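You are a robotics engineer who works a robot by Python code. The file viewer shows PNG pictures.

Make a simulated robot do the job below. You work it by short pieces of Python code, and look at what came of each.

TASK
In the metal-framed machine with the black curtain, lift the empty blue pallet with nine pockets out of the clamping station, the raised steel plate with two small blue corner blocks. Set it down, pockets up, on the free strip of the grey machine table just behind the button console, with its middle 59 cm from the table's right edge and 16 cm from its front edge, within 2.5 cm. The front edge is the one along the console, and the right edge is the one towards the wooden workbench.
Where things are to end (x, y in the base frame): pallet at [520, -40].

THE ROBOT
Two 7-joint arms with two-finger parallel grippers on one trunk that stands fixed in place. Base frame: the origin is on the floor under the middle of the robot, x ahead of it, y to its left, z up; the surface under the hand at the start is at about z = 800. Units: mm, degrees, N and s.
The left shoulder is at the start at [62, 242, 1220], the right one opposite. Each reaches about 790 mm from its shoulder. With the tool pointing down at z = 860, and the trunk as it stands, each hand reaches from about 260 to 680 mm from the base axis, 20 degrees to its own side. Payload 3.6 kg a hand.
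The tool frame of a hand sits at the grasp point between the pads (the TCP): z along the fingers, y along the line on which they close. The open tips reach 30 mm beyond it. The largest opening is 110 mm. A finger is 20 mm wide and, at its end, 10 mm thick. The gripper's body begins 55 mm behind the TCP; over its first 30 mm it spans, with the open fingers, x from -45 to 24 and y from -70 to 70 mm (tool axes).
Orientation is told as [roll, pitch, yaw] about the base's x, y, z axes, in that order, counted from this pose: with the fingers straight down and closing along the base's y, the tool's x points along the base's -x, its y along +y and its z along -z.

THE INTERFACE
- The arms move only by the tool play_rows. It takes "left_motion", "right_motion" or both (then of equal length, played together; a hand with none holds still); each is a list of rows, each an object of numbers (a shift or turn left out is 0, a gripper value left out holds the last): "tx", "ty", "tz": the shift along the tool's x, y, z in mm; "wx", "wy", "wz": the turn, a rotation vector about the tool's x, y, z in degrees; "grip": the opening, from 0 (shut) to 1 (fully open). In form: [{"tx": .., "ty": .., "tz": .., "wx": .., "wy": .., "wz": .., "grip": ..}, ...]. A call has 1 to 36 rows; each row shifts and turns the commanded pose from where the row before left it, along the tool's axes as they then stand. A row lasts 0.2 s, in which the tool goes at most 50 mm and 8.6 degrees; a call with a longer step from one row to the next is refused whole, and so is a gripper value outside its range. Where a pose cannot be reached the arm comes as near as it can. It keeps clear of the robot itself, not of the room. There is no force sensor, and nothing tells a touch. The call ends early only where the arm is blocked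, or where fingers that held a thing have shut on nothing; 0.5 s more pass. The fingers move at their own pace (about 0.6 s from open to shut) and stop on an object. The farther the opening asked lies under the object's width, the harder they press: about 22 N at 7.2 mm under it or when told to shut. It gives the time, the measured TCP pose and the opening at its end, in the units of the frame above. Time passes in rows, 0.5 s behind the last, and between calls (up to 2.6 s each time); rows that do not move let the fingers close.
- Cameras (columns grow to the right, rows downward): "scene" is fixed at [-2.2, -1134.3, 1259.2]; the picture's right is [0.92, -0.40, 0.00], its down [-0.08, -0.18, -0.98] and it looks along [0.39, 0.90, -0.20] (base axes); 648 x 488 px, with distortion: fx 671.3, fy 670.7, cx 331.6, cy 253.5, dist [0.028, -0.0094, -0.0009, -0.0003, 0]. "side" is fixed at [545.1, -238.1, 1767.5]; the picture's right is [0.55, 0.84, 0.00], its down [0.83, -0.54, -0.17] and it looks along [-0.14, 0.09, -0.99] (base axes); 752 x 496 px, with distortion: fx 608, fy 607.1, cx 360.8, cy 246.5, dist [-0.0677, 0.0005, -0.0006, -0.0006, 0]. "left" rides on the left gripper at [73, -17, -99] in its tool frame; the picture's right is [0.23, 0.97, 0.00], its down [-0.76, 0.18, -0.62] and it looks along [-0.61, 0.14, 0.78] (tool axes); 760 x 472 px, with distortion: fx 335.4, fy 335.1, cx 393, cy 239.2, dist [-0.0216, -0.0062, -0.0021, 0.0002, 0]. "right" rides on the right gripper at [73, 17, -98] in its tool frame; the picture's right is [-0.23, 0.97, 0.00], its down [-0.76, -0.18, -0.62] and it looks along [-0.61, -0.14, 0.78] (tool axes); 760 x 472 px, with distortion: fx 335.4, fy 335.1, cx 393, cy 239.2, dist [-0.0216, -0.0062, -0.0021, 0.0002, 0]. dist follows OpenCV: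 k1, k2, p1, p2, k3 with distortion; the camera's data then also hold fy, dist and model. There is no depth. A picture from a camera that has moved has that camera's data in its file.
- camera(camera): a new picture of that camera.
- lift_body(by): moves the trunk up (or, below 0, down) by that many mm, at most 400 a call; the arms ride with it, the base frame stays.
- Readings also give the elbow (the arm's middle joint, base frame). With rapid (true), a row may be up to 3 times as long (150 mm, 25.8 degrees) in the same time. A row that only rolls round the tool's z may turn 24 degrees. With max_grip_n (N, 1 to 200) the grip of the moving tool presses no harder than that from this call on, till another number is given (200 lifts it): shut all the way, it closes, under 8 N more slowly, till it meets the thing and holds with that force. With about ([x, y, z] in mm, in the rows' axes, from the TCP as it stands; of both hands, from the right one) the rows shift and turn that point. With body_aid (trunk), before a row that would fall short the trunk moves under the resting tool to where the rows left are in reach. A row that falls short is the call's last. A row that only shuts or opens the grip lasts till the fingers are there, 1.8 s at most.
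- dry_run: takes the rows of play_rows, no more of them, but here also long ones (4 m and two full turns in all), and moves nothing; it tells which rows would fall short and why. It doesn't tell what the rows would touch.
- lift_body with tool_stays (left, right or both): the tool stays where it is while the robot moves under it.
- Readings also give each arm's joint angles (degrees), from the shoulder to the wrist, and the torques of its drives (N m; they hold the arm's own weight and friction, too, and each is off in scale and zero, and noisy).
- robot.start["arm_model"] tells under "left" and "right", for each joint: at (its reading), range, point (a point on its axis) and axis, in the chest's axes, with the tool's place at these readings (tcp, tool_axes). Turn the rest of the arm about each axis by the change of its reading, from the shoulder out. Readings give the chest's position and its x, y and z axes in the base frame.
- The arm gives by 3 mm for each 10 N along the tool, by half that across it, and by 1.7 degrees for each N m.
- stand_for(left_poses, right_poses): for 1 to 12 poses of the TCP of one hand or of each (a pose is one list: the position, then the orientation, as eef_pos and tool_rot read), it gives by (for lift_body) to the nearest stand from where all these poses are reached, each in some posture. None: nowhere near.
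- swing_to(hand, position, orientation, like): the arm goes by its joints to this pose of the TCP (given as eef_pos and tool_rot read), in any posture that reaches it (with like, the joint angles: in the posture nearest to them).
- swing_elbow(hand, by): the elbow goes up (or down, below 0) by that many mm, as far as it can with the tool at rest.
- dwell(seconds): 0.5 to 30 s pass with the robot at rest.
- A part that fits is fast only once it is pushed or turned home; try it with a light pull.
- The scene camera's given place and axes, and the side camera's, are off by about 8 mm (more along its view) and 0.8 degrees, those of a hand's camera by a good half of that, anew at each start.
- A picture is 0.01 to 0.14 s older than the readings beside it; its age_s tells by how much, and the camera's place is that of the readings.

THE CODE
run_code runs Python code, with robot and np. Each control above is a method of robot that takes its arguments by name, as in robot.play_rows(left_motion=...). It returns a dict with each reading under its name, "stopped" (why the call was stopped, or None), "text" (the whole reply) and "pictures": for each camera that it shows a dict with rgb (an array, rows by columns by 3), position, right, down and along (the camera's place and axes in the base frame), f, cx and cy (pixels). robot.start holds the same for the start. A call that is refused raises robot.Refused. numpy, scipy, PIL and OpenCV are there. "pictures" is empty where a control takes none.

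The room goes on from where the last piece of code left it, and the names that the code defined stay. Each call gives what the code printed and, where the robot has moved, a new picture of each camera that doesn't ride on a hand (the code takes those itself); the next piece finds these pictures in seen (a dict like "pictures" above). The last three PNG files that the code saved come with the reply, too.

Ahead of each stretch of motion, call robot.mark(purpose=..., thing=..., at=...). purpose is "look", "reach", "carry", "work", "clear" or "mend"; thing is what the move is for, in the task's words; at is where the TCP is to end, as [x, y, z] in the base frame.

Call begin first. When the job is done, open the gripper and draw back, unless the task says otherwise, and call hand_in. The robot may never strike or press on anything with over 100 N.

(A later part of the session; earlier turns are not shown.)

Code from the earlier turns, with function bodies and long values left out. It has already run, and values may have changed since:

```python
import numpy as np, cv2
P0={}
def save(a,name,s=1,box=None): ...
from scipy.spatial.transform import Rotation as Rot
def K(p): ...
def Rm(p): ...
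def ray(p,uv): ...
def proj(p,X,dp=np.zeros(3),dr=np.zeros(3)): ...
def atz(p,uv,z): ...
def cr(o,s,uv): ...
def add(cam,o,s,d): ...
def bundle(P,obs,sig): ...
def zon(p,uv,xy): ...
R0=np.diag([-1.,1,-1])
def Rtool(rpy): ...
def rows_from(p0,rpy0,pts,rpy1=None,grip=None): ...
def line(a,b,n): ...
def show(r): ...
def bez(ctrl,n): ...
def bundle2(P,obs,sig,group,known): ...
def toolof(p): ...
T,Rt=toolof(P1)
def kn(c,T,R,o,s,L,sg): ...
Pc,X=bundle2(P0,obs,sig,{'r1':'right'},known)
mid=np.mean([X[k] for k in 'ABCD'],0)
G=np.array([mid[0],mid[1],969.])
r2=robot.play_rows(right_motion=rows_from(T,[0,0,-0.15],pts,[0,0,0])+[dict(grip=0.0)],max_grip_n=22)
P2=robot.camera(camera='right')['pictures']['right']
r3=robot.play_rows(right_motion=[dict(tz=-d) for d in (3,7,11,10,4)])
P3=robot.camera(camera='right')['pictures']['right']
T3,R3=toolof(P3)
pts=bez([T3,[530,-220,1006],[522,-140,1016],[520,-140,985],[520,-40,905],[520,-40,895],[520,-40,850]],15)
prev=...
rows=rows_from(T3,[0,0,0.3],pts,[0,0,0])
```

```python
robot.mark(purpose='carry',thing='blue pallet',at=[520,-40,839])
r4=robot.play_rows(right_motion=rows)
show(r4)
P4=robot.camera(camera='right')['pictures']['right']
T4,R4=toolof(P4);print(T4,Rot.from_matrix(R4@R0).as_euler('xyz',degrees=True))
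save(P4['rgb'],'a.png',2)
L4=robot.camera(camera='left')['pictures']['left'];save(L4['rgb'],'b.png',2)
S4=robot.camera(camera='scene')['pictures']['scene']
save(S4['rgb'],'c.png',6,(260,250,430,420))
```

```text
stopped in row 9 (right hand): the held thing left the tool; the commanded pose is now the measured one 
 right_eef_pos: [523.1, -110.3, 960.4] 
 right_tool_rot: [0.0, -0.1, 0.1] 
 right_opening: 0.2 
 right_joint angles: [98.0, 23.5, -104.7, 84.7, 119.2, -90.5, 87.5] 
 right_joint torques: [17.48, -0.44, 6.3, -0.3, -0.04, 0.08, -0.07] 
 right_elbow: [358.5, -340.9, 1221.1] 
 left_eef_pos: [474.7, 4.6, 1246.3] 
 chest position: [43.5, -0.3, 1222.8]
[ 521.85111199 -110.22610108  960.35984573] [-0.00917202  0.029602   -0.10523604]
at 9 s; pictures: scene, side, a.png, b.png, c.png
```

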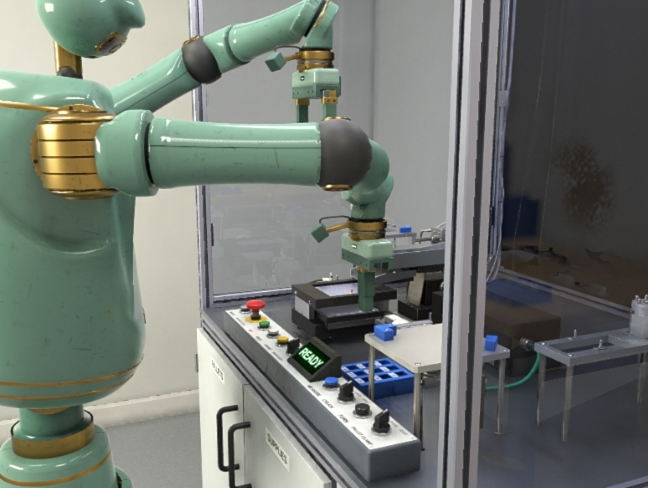

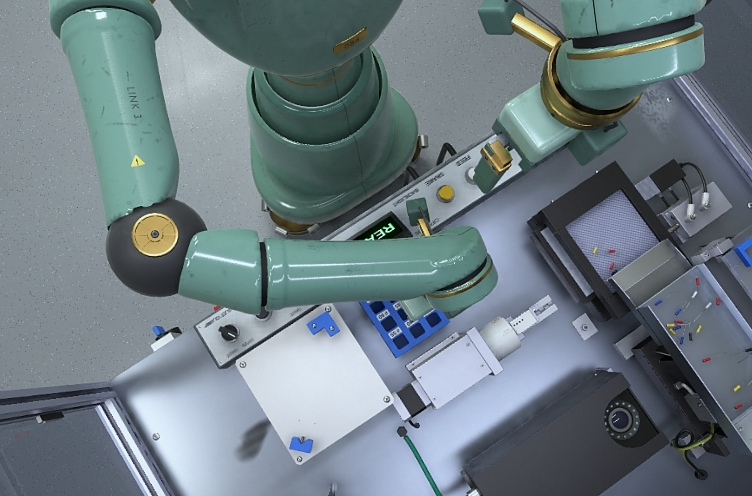

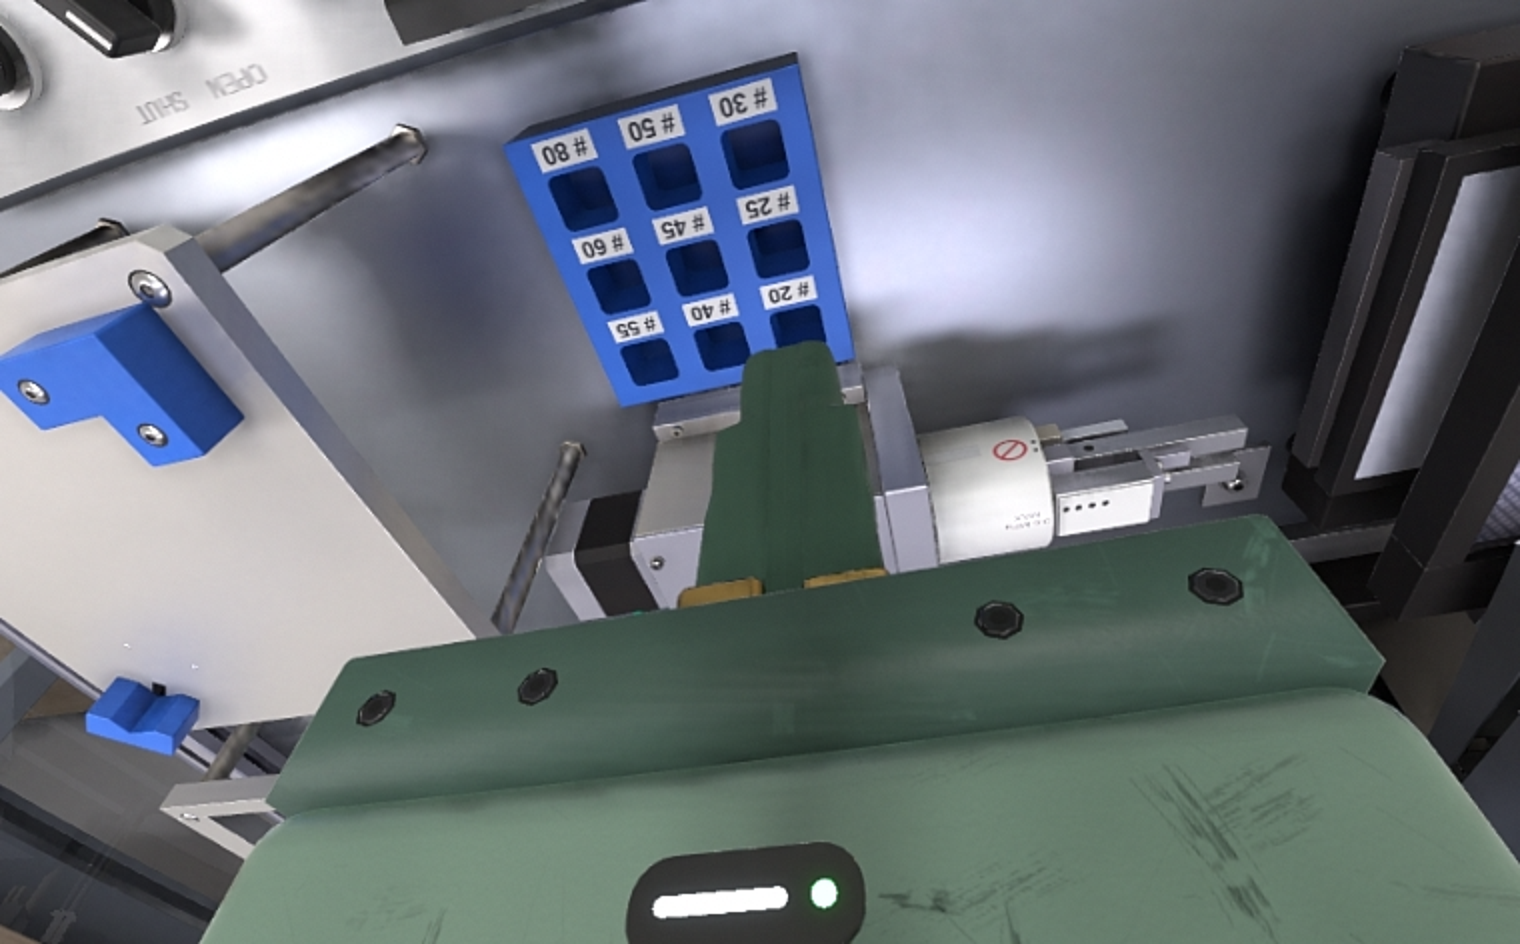

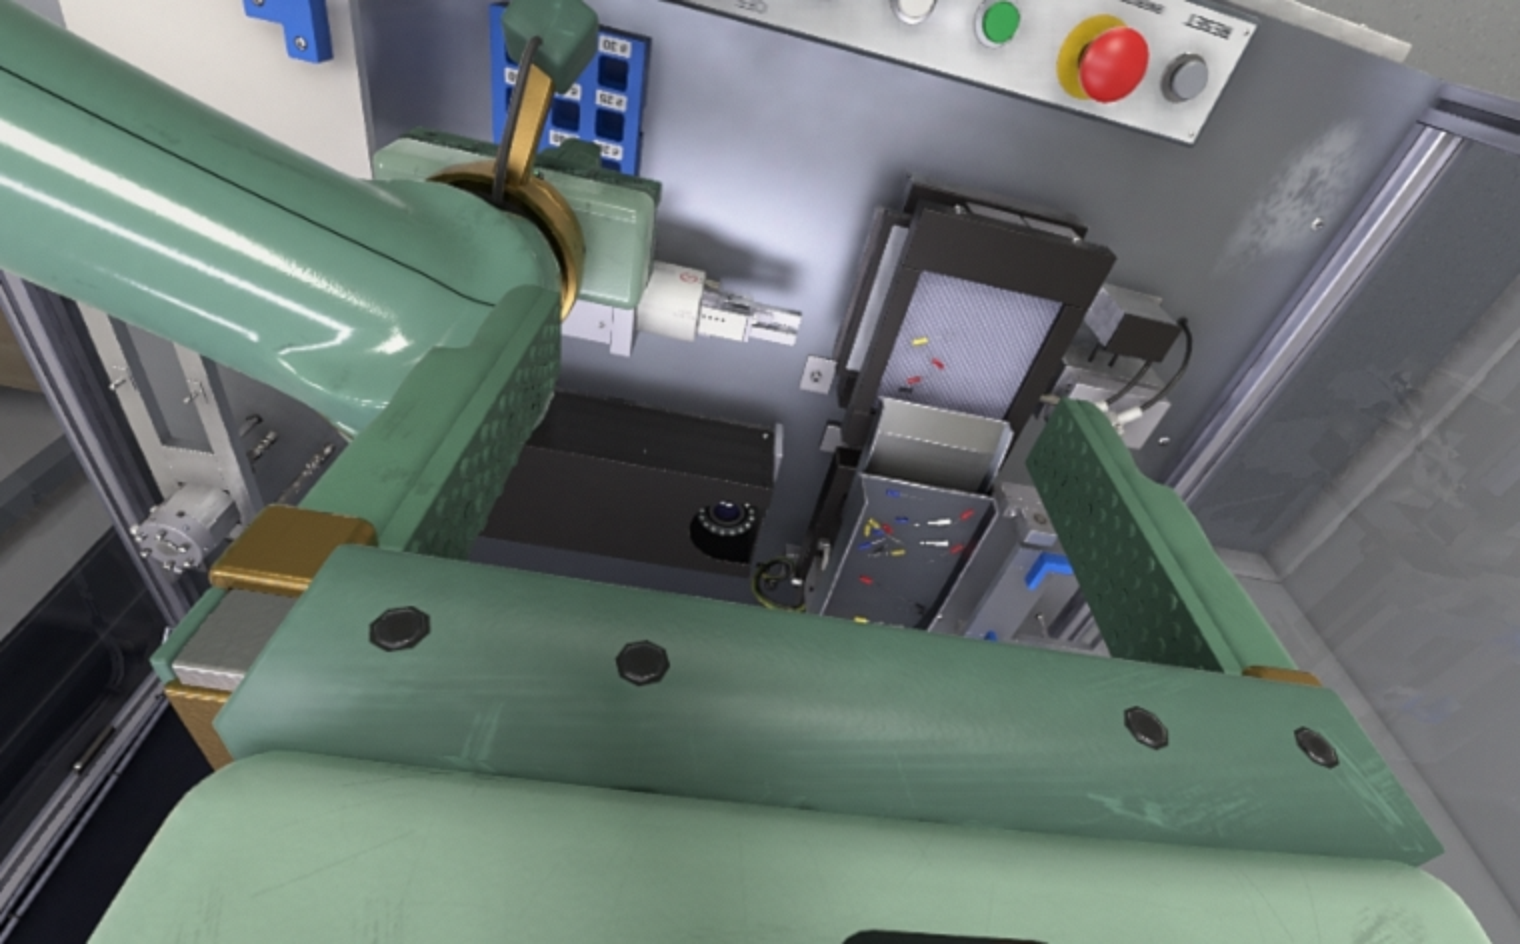

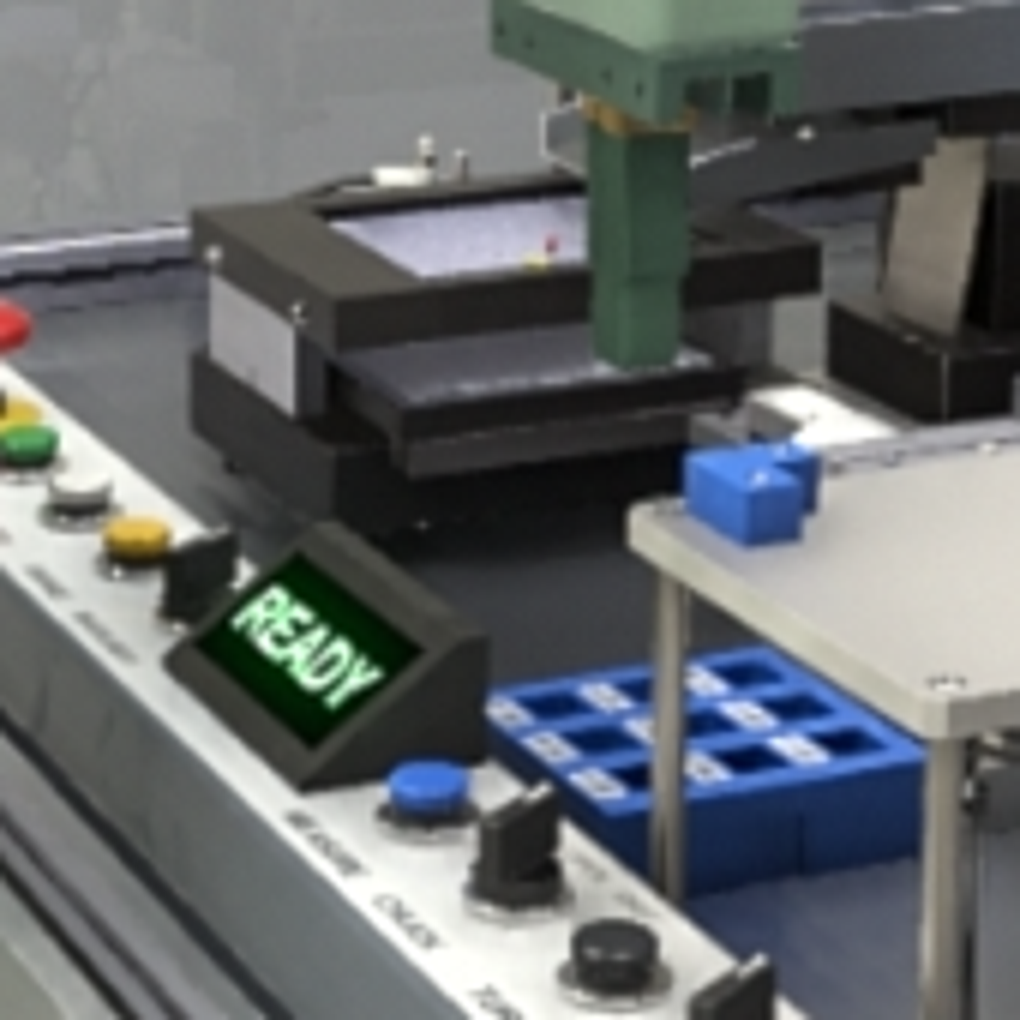

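```python
def corr(p,ref='r1'):
    R=Rm(P0[ref]);dt=R.T@(Pc[ref]['position']-P0[ref]['position']);dR=R.T@Rm(Pc[ref])
    q=dict(p);q['position']=p['position']+Rm(p)@dt;q['right'],q['down'],q['along']=(Rm(p)@dR).T;return q
C4=corr(P4)
uv={k:cr((0,0),2,v) for k,v in dict(A=(799,64),B=(504,146),C=(621,407),D=(855,359)).items()}
for z in (826,829,832):
    Y={k:atz(C4,v,z) for k,v in uv.items()}
    print(z,{k:v.round(1) for k,v in Y.items()},np.mean(list(Y.values()),0).round(1))
    print([(round(np.linalg.norm(Y[a]-Y[b]),1),round(np.degrees(np.arctan2(*(Y[b]-Y[a])[[1,0]])),1)) for a,b in ['AB','BC','CD','DA']])
print('plate edge',[atz(C4,cr((0,0),2,v),931.5).round(1) for v in [(165,253),(475,634)]])
print('sNL',atz(C4,cr((0,0),2,(149,287)),932.5),X['sNL'])
print('block',[atz(C4,cr((0,0),2,v),946).round(1) for v in [(93,335),(205,455)]])
print('leg feet',zon(C4,cr((0,0),2,(408,145)),X['sNL'][:2]),zon(C4,cr((0,0),2,(573,453)),X['sFL'][:2]))
# gripper body half-width from its own picture (lower edge 55 mm behind the TCP)
print('body',[(atz(C4,cr((0,0),2,v),T4[2]+55)-T4).round(1) for v in [(348,659),(1266,514)]])
D4=robot.camera(camera='side')['pictures']['side']
save(D4['rgb'],'a.png',4,(190,170,500,470))
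save(P4['rgb'],'b.png',5,(230,10,450,230))
save(P0['side']['rgb'],'c.png',4,(190,170,500,470))
```

```text
826 {'A': array([472.4, -96.2, 826. ]), 'B': array([ 472.9, -195.9,  826. ]), 'C': array([ 577.6, -196.3,  826. ]), 'D': array([577.7, -96. , 826. ])} [ 525.2 -146.1  826. ]
[(np.float64(99.8), np.float64(-89.7)), (np.float64(104.7), np.float64(-0.2)), (np.float64(100.3), np.float64(90.0)), (np.float64(105.3), np.float64(-179.9))]
829 {'A': array([472. , -96.1, 829. ]), 'B': array([ 472.5, -194.7,  829. ]), 'C': array([ 576., -195.,  829.]), 'D': array([576., -96., 829.])} [ 524.1 -145.5  829. ]
[(np.float64(98.5), np.float64(-89.7)), (np.float64(103.4), np.float64(-0.2)), (np.float64(99.0), np.float64(90.0)), (np.float64(104.0), np.float64(-179.9))]
832 {'A': array([471.6, -96.1, 832. ]), 'B': array([ 472.2, -193.4,  832. ]), 'C': array([ 574.3, -193.7,  832. ]), 'D': array([574.3, -96. , 832. ])} [ 523.1 -144.8  832. ]
[(np.float64(97.3), np.float64(-89.7)), (np.float64(102.1), np.float64(-0.2)), (np.float64(97.8), np.float64(90.0)), (np.float64(102.7), np.float64(-179.9))]
plate edge [array([ 461. , -230.1,  931.5]), array([ 588.1, -229.6,  931.5])]
sNL [ 466.10490185 -238.24184595  932.5       ] [ 465.92302141 -240.8846231   933.3381849 ]
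block [array([ 469.2, -243.5,  946. ]), array([ 500.3, -243.2,  946. ])]
leg feet [ 467.47680631 -240.61464227  800.86217186] [ 611.28157008 -239.76194031  801.36113906]
body [array([-23.5, -54.2,  55. ]), array([-23.2,  54.1,  55. ])]
at 9 s; pictures: a.png, b.png, c.png
```

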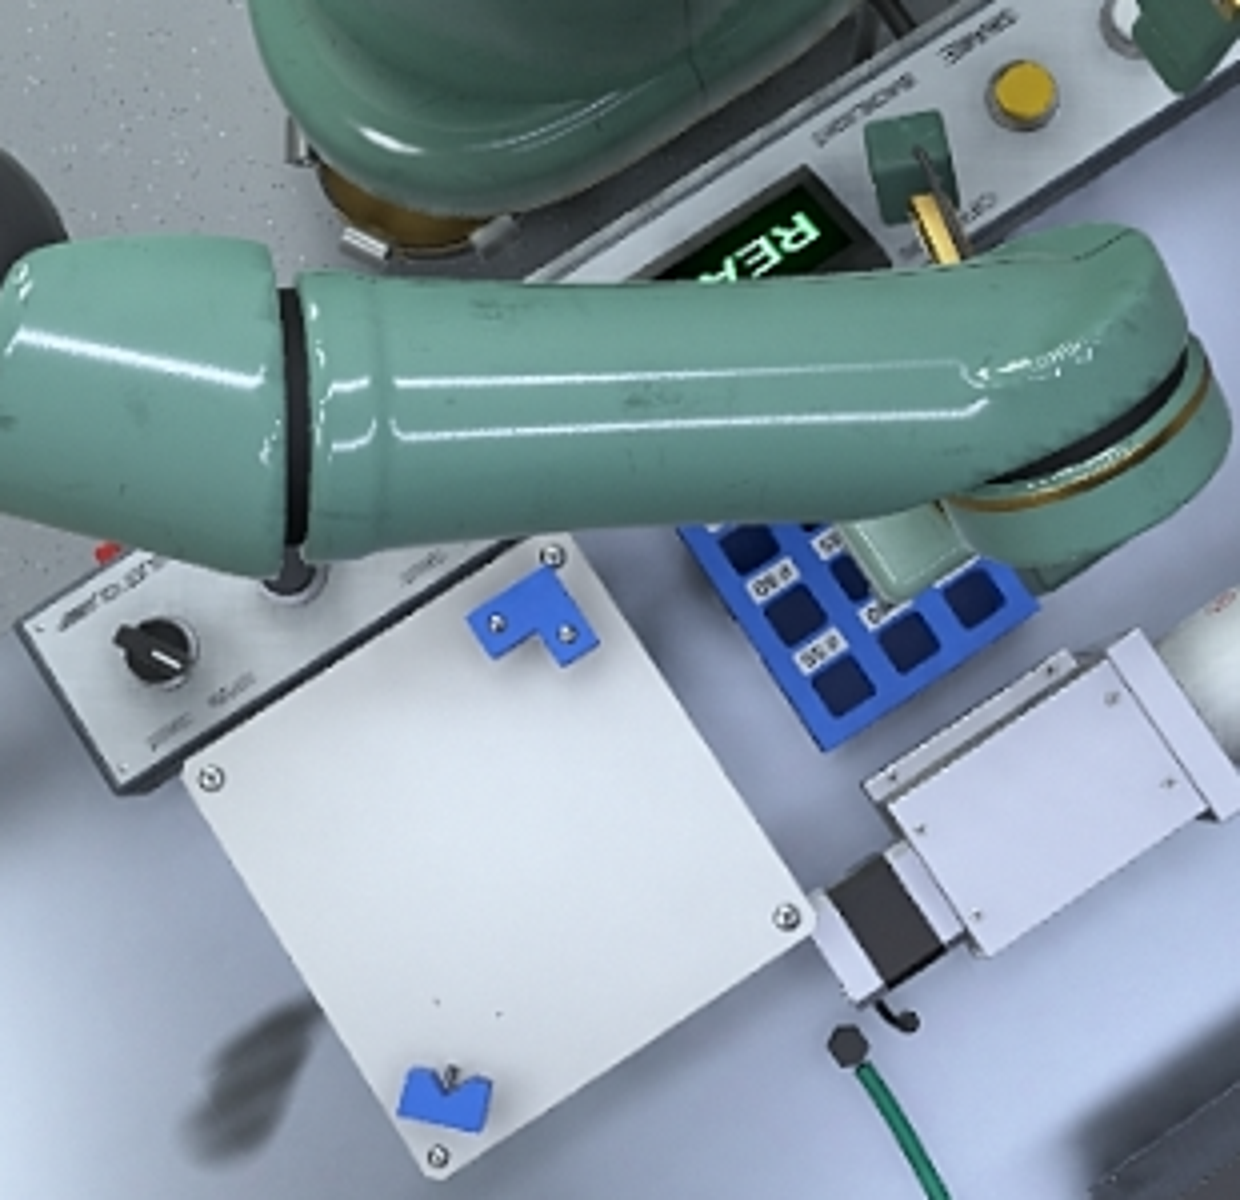

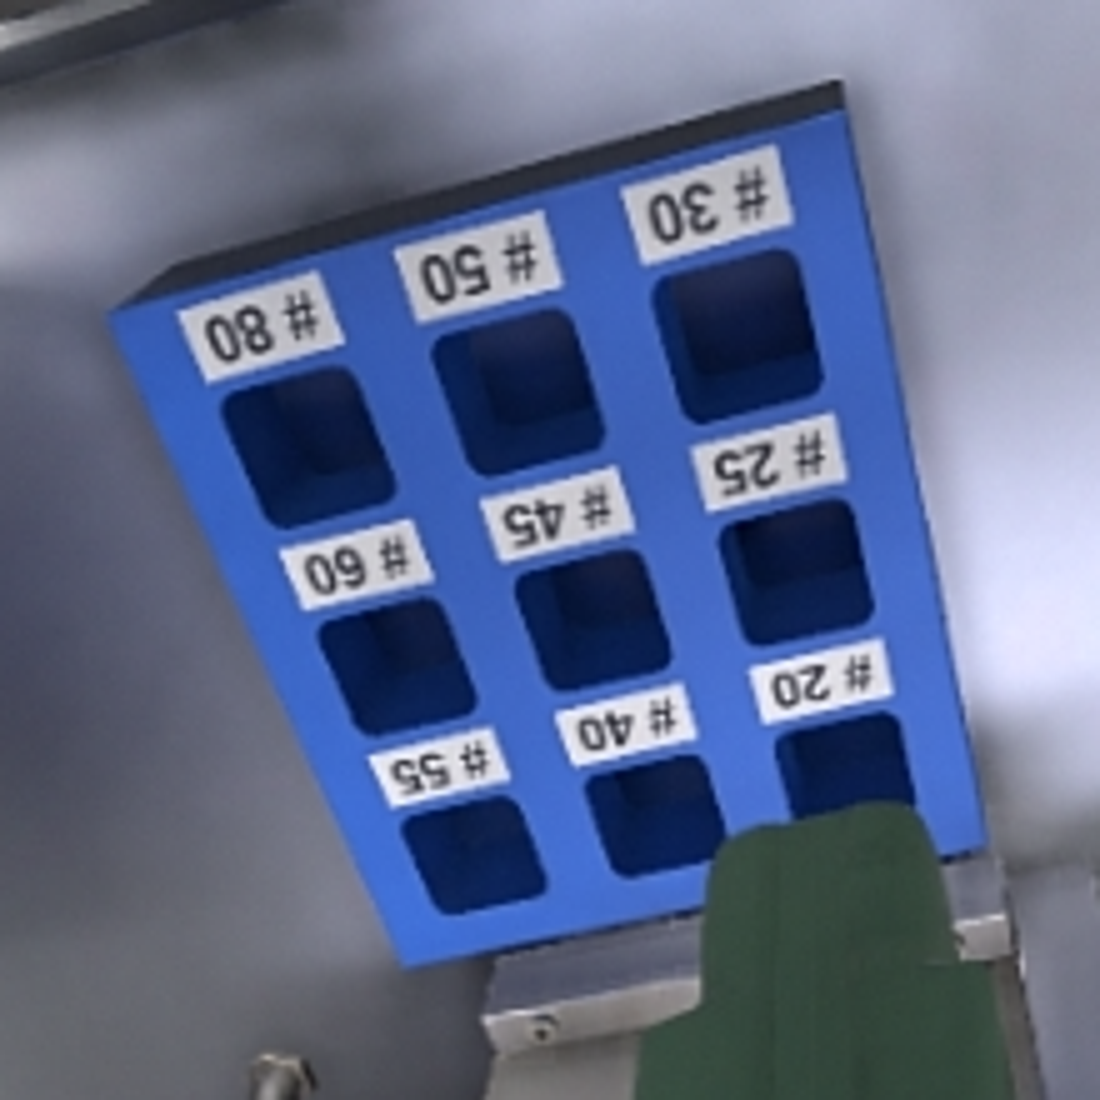

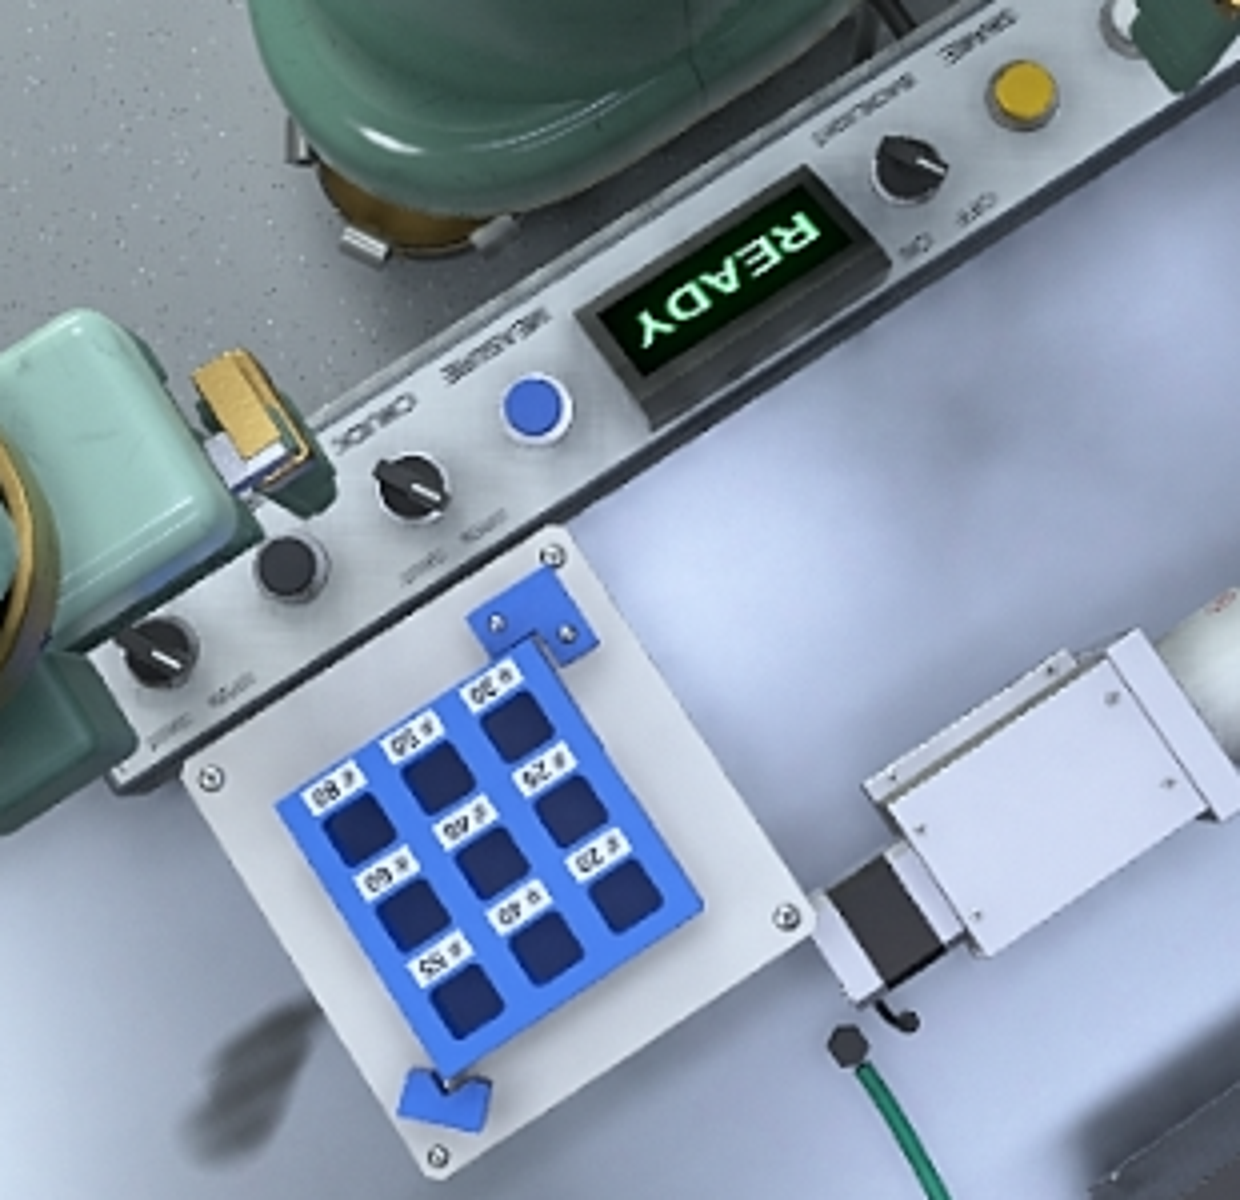

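```python
Tn=(T4+np.array(r4['right_eef_pos']))/2
G2=np.array([525.2,-145.8,835.5])
robot.mark(purpose='mend',thing='blue pallet',at=G2.tolist())
pts=bez([Tn,[G2[0],G2[1],930],[G2[0],G2[1],910],[G2[0],G2[1],880],G2],10)
print(np.round(pts))
r5=robot.play_rows(right_motion=rows_from(Tn,[0,-0.03,0],pts,[0,0,0],grip=1.0),max_grip_n=200)
show(r5)
P5=robot.camera(camera='right')['pictures']['right'];T5,_=toolof(P5);print(T5)
save(P5['rgb'],'a.png',2)
if r5['stopped'] is None and np.linalg.norm(T5-G2)<3:
    r6=robot.play_rows(right_motion=[dict(grip=0.0),dict()]);show(r6)
    P6=robot.camera(camera='right')['pictures']['right'];T6,_=toolof(P6);print(T6)
    save(P6['rgb'],'b.png',2)
save(robot.camera(camera='scene')['pictures']['scene']['rgb'],'c.png',6,(280,250,450,420))
```

```text
[[ 523. -113.  958.]
 [ 523. -120.  952.]
 [ 524. -130.  940.]
 [ 525. -139.  924.]
 [ 525. -144.  903.]
 [ 525. -145.  882.]
 [ 525. -146.  864.]
 [ 525. -146.  848.]
 [ 525. -146.  839.]
 [ 525. -146.  836.]]
None 
 right_eef_pos: [525.5, -144.7, 835.9] 
 right_tool_rot: [0.1, 0.0, 0.1] 
 right_opening: 109.9 
 right_joint angles: [83.1, 23.9, -105.4, 75.1, 105.0, -78.9, 76.8] 
 right_joint torques: [17.97, -0.16, 5.4, 0.91, -0.1, 0.14, 0.03] 
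 right_elbow: [346.6, -341.1, 1142.3] 
 left_eef_pos: [474.6, 4.4, 1246.4] 
 chest position: [43.4, -0.3, 1222.8]
[ 526.30065562 -144.25895103  834.28014864]
None 
 right_eef_pos: [525.9, -144.9, 836.1] 
 right_tool_rot: [0.0, 0.0, 0.1] 
 right_opening: 99.6 
 right_joint angles: [83.1, 23.8, -105.4, 75.0, 105.1, -79.0, 76.8] 
 right_joint torques: [16.73, -0.39, 5.05, 1.03, 0.24, 0.07, 0.05] 
 right_elbow: [346.6, -341.1, 1142.3] 
 left_eef_pos: [474.7, 4.3, 1246.4] 
 chest position: [43.4, -0.4, 1222.8]
[ 526.68802022 -144.38417759  834.50429766]
at 13 s; pictures: scene, side, a.png, b.png, c.png
```

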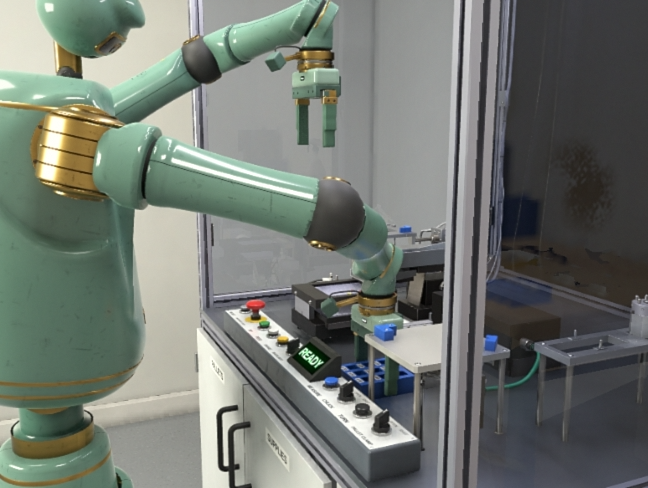

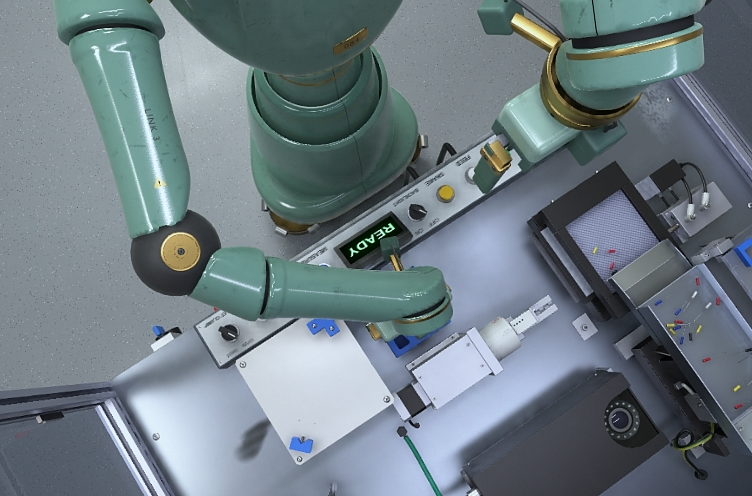

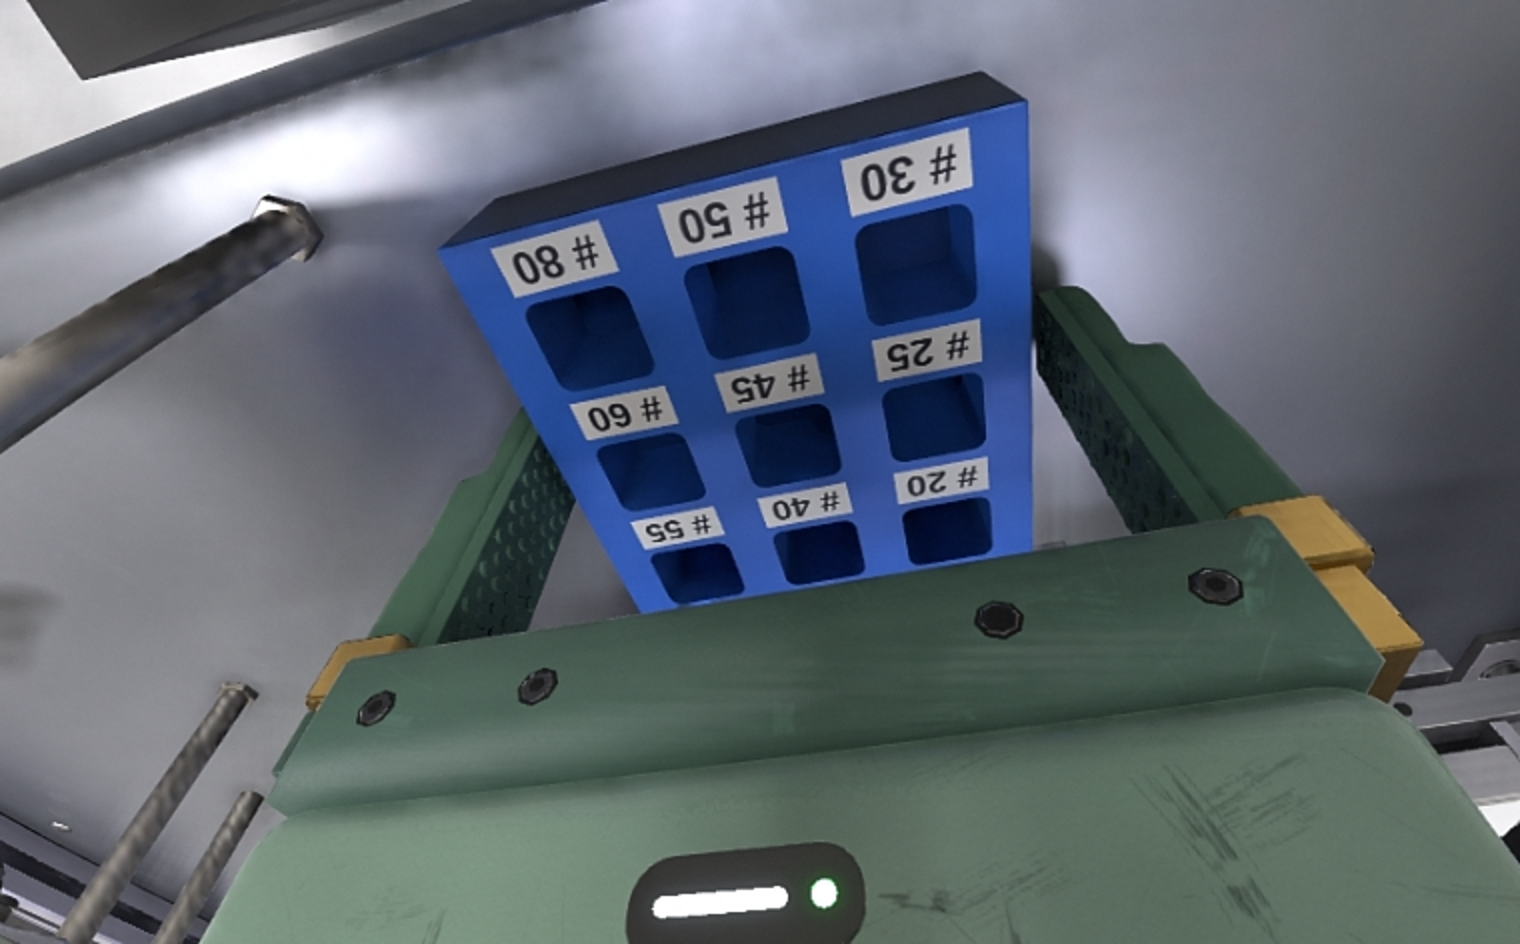

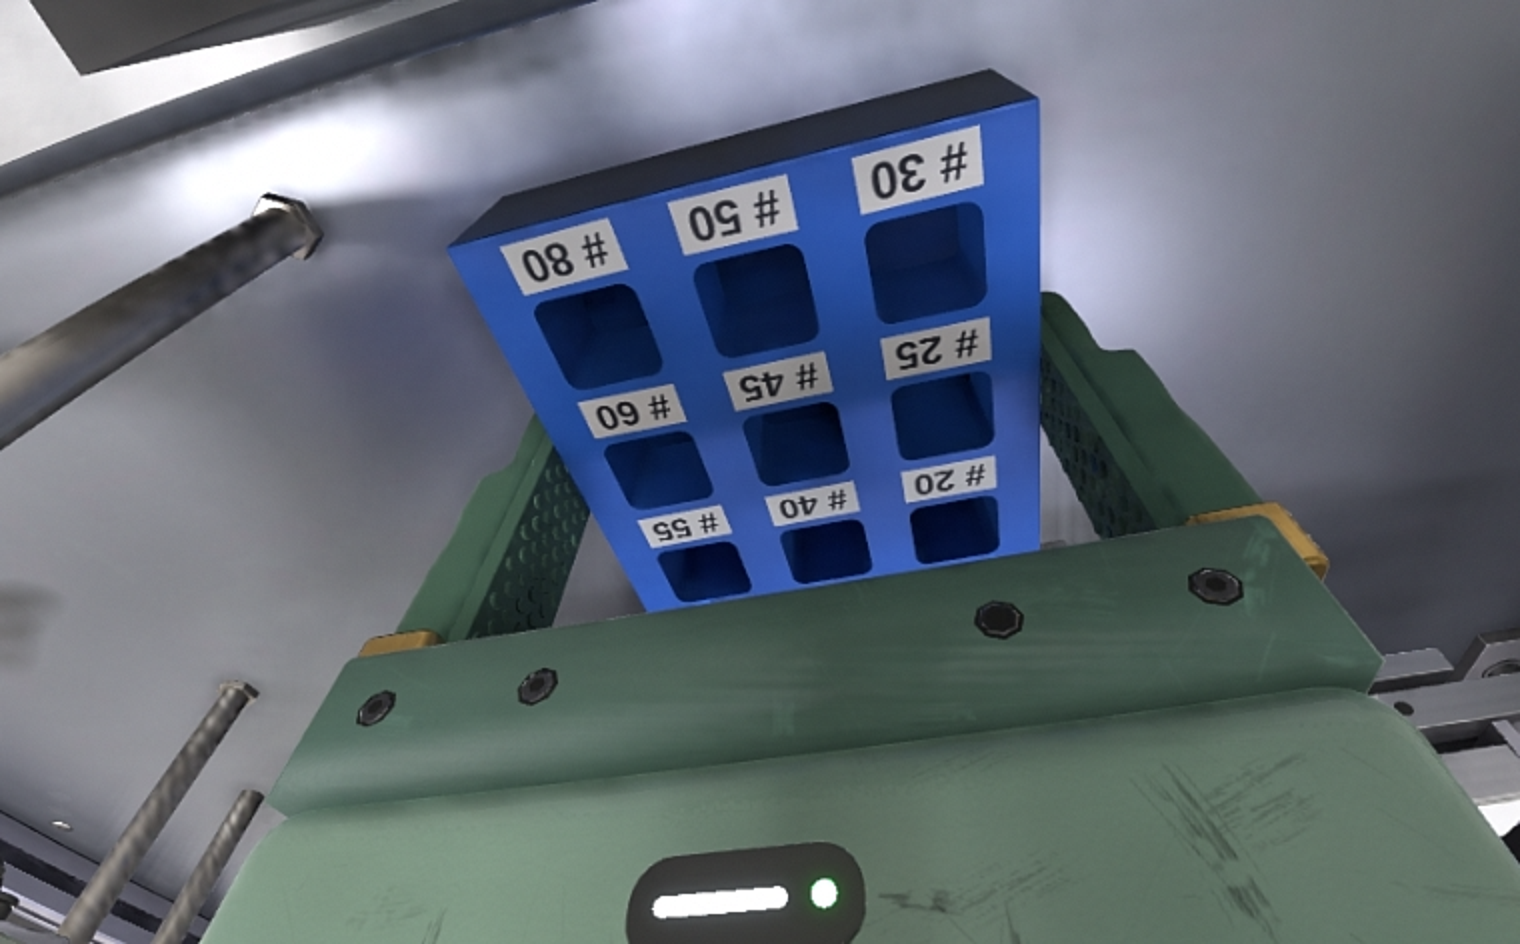

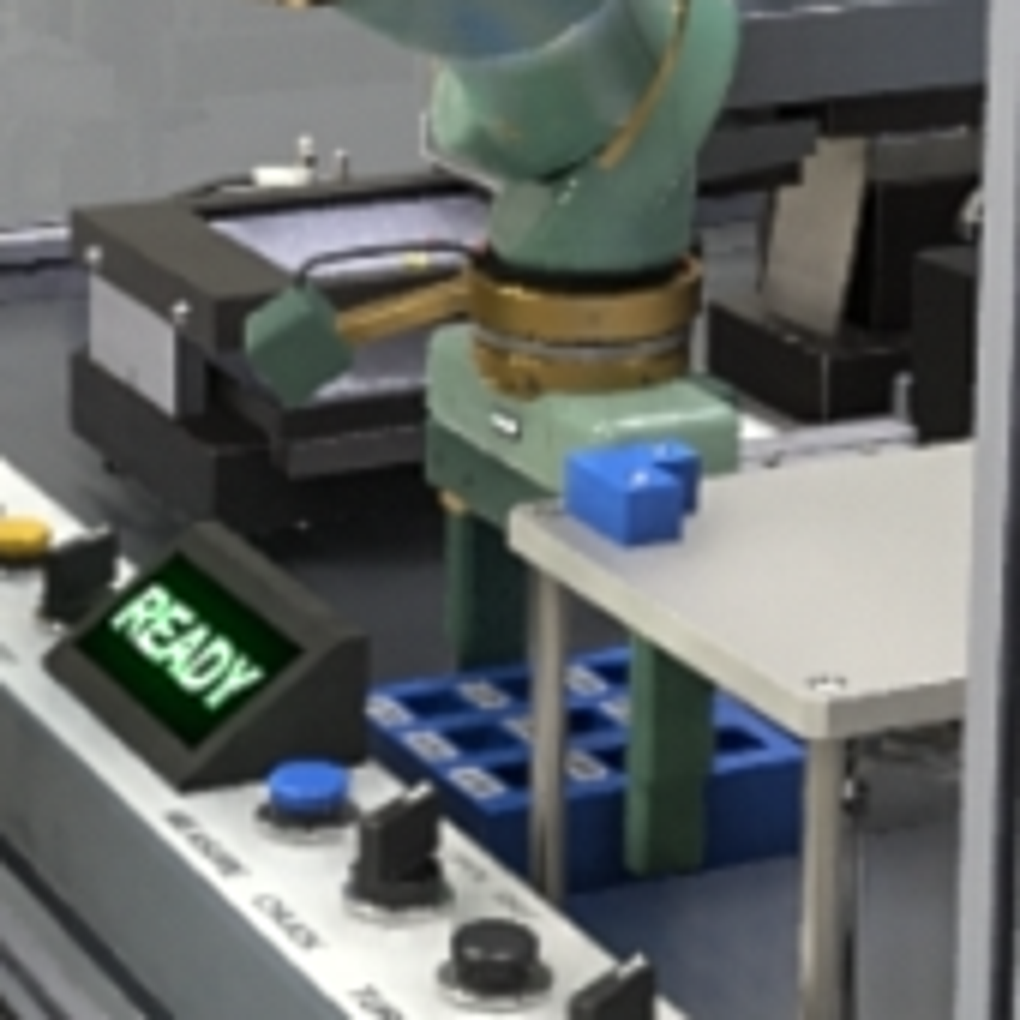

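```python
Tn=(T6+np.array(r6['right_eef_pos']))/2
E=np.array([520.5,-40,Tn[2]-0.5])
robot.mark(purpose='carry',thing='blue pallet',at=E.round(1).tolist())
pts=bez([Tn,Tn+[0,0,20],(Tn+E)/2+[0,0,16],E+[0,0,22],E],13)
r7=robot.play_rows(right_motion=rows_from(Tn,[0,0,0.1],pts,[0,0,0],grip=0.0))
show(r7)
P7=robot.camera(camera='right')['pictures']['right'];T7,_=toolof(P7);print(T7)
save(P7['rgb'],'a.png',2)
save(robot.camera(camera='scene')['pictures']['scene']['rgb'],'c.png',6,(280,250,450,420))
```

```text
None 
 right_eef_pos: [519.7, -40.4, 835.8] 
 right_tool_rot: [0.0, 0.0, 0.1] 
 right_opening: 99.6 
 right_joint angles: [82.0, 8.5, -104.8, 66.0, 106.2, -81.5, 84.0] 
 right_joint torques: [16.89, -1.59, 5.28, 0.58, 0.08, 0.15, -0.01] 
 right_elbow: [364.6, -261.3, 1136.4] 
 left_eef_pos: [474.6, 4.5, 1246.5] 
 chest position: [43.4, -0.2, 1222.8]
[519.63743923 -40.27519362 835.62816486]
at 15 s; pictures: scene, side, a.png, c.png
```

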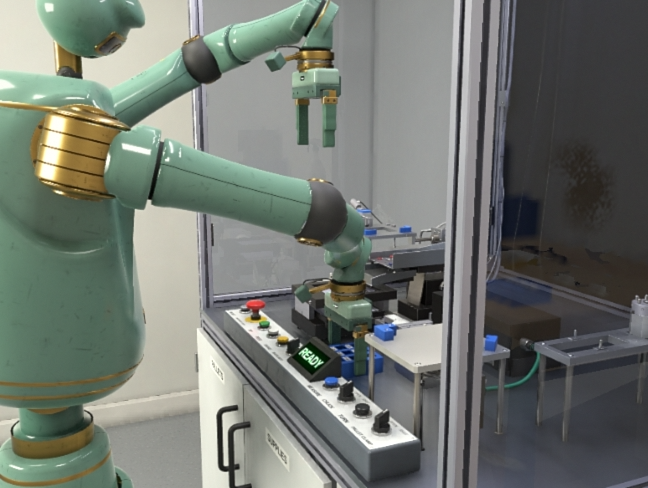

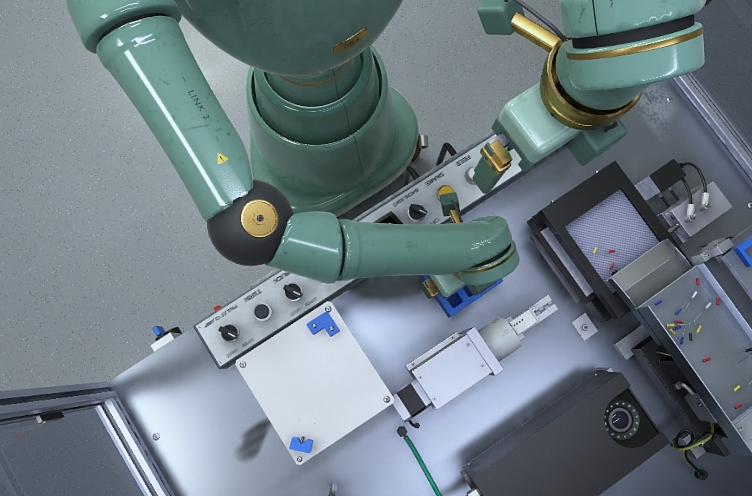

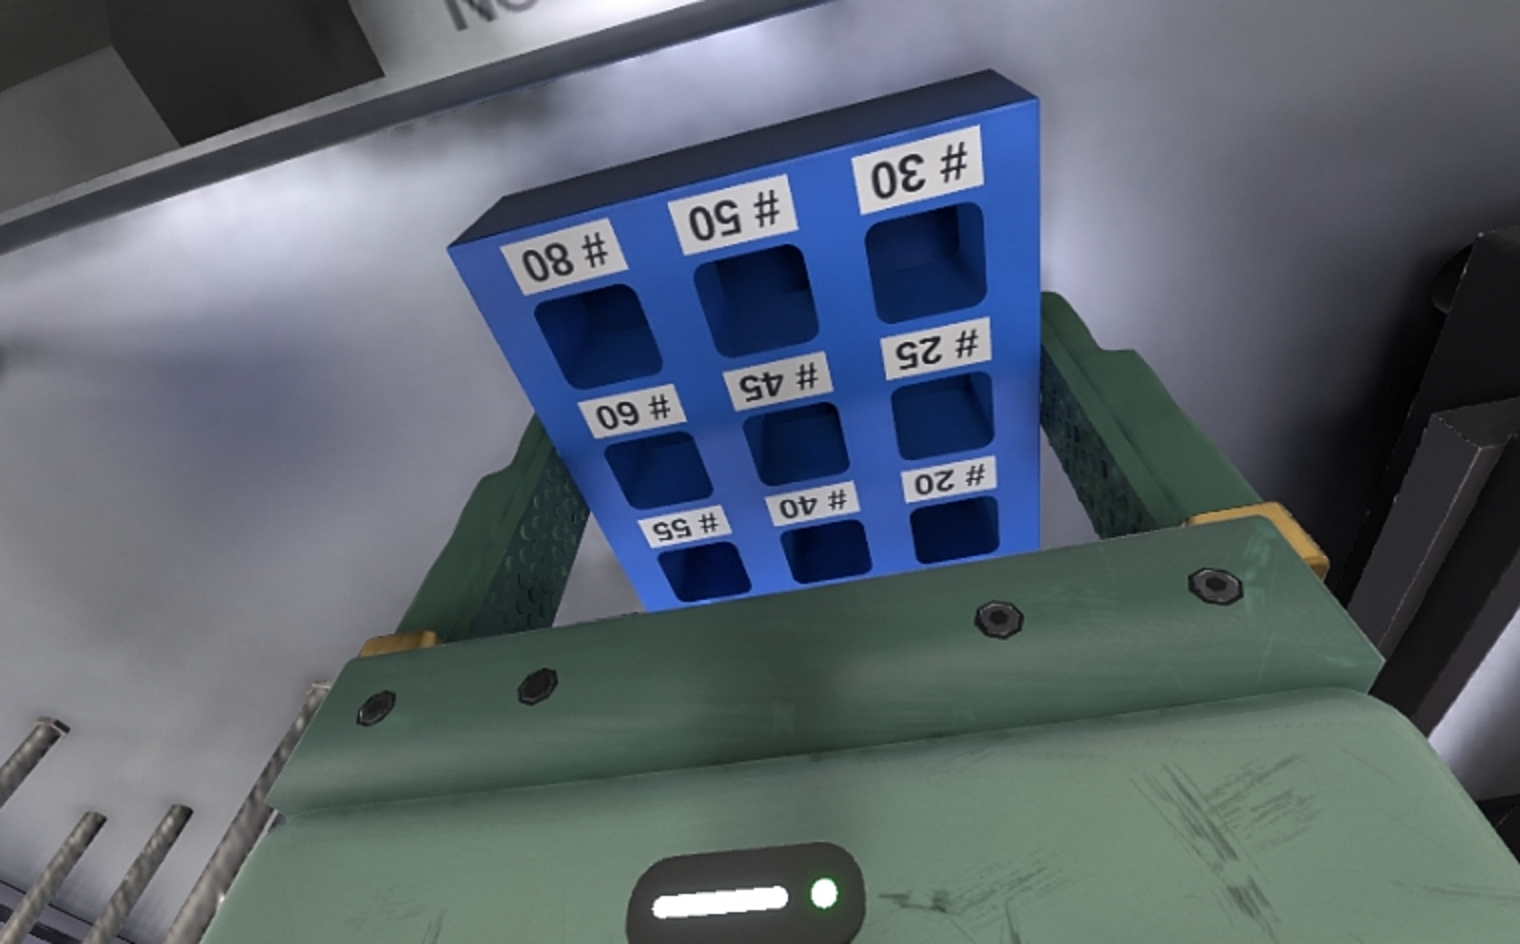

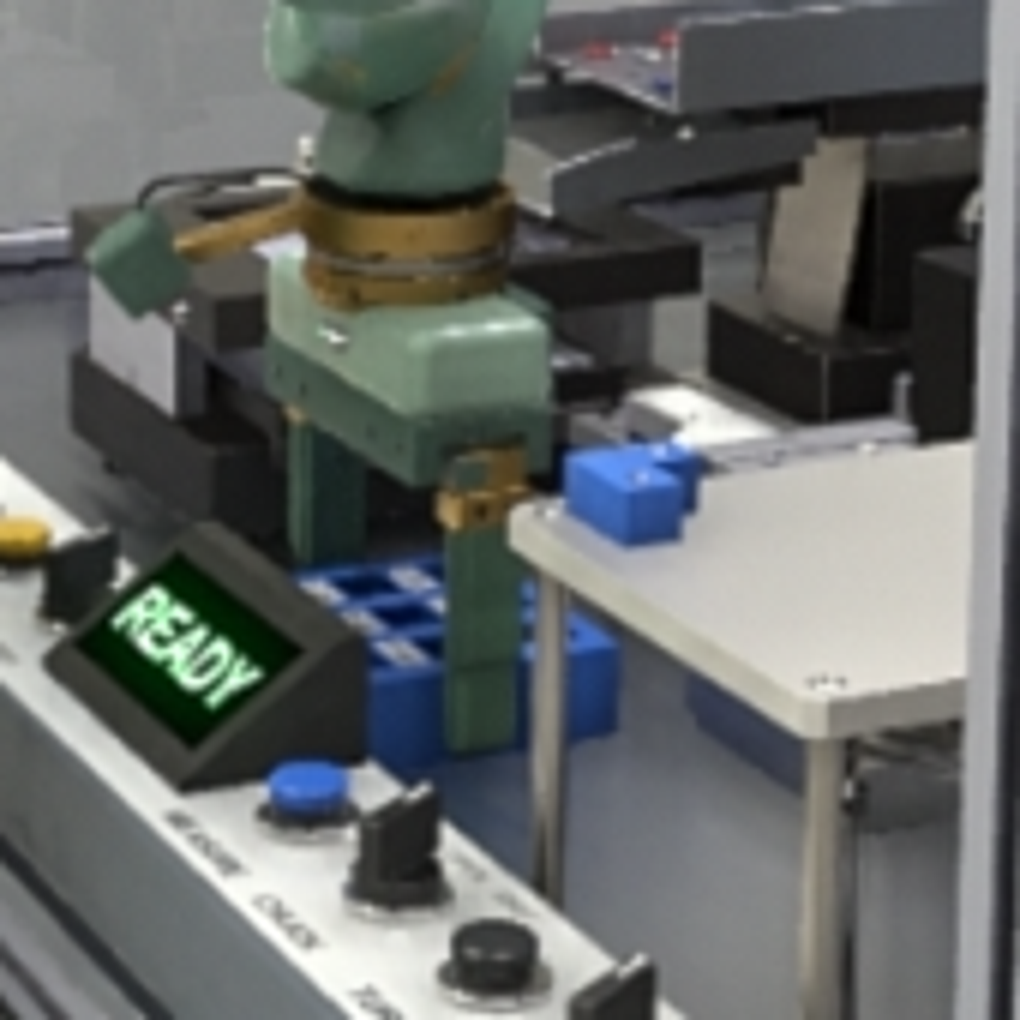

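```python
F=np.array([522,-110,960.])
robot.mark(purpose='clear',thing='blue pallet',at=F.tolist())
pts=bez([T7,T7+[0,0,40],T7+[0,0,60],T7+[0,0,70],T7+[0,0,90],F],8);print(np.round(pts))
r8=robot.play_rows(right_motion=[dict(grip=1.0),dict()]+rows_from(T7,[0,0,0],pts,grip=1.0))
show(r8)
P8=robot.camera(camera='right')['pictures']['right']
save(P8['rgb'],'a.png',2)
L8=robot.camera(camera='left')['pictures']['left'];save(L8['rgb'],'b.png',2)
S8=robot.camera(camera='scene')['pictures']['scene'];save(S8['rgb'],'c.png',4,(190,240,450,488))
```

```text
[[ 520.  -40.  842.]
 [ 520.  -40.  859.]
 [ 520.  -41.  884.]
 [ 520.  -48.  913.]
 [ 521.  -68.  935.]
 [ 521.  -90.  949.]
 [ 522. -105.  957.]
 [ 522. -110.  960.]]
None 
 right_eef_pos: [522.3, -110.4, 960.7] 
 right_tool_rot: [0.1, 0.0, 0.1] 
 right_opening: 110.1 
 right_joint angles: [97.1, 23.8, -103.3, 85.0, 118.8, -91.7, 88.1] 
 right_joint torques: [18.06, -0.81, 6.24, -0.47, 0.09, -0.01, -0.03] 
 right_elbow: [359.7, -341.1, 1215.7] 
 left_eef_pos: [474.6, 4.4, 1246.4] 
 chest position: [43.4, -0.3, 1222.5]
at 18 s; pictures: scene, side, a.png, b.png, c.png
```

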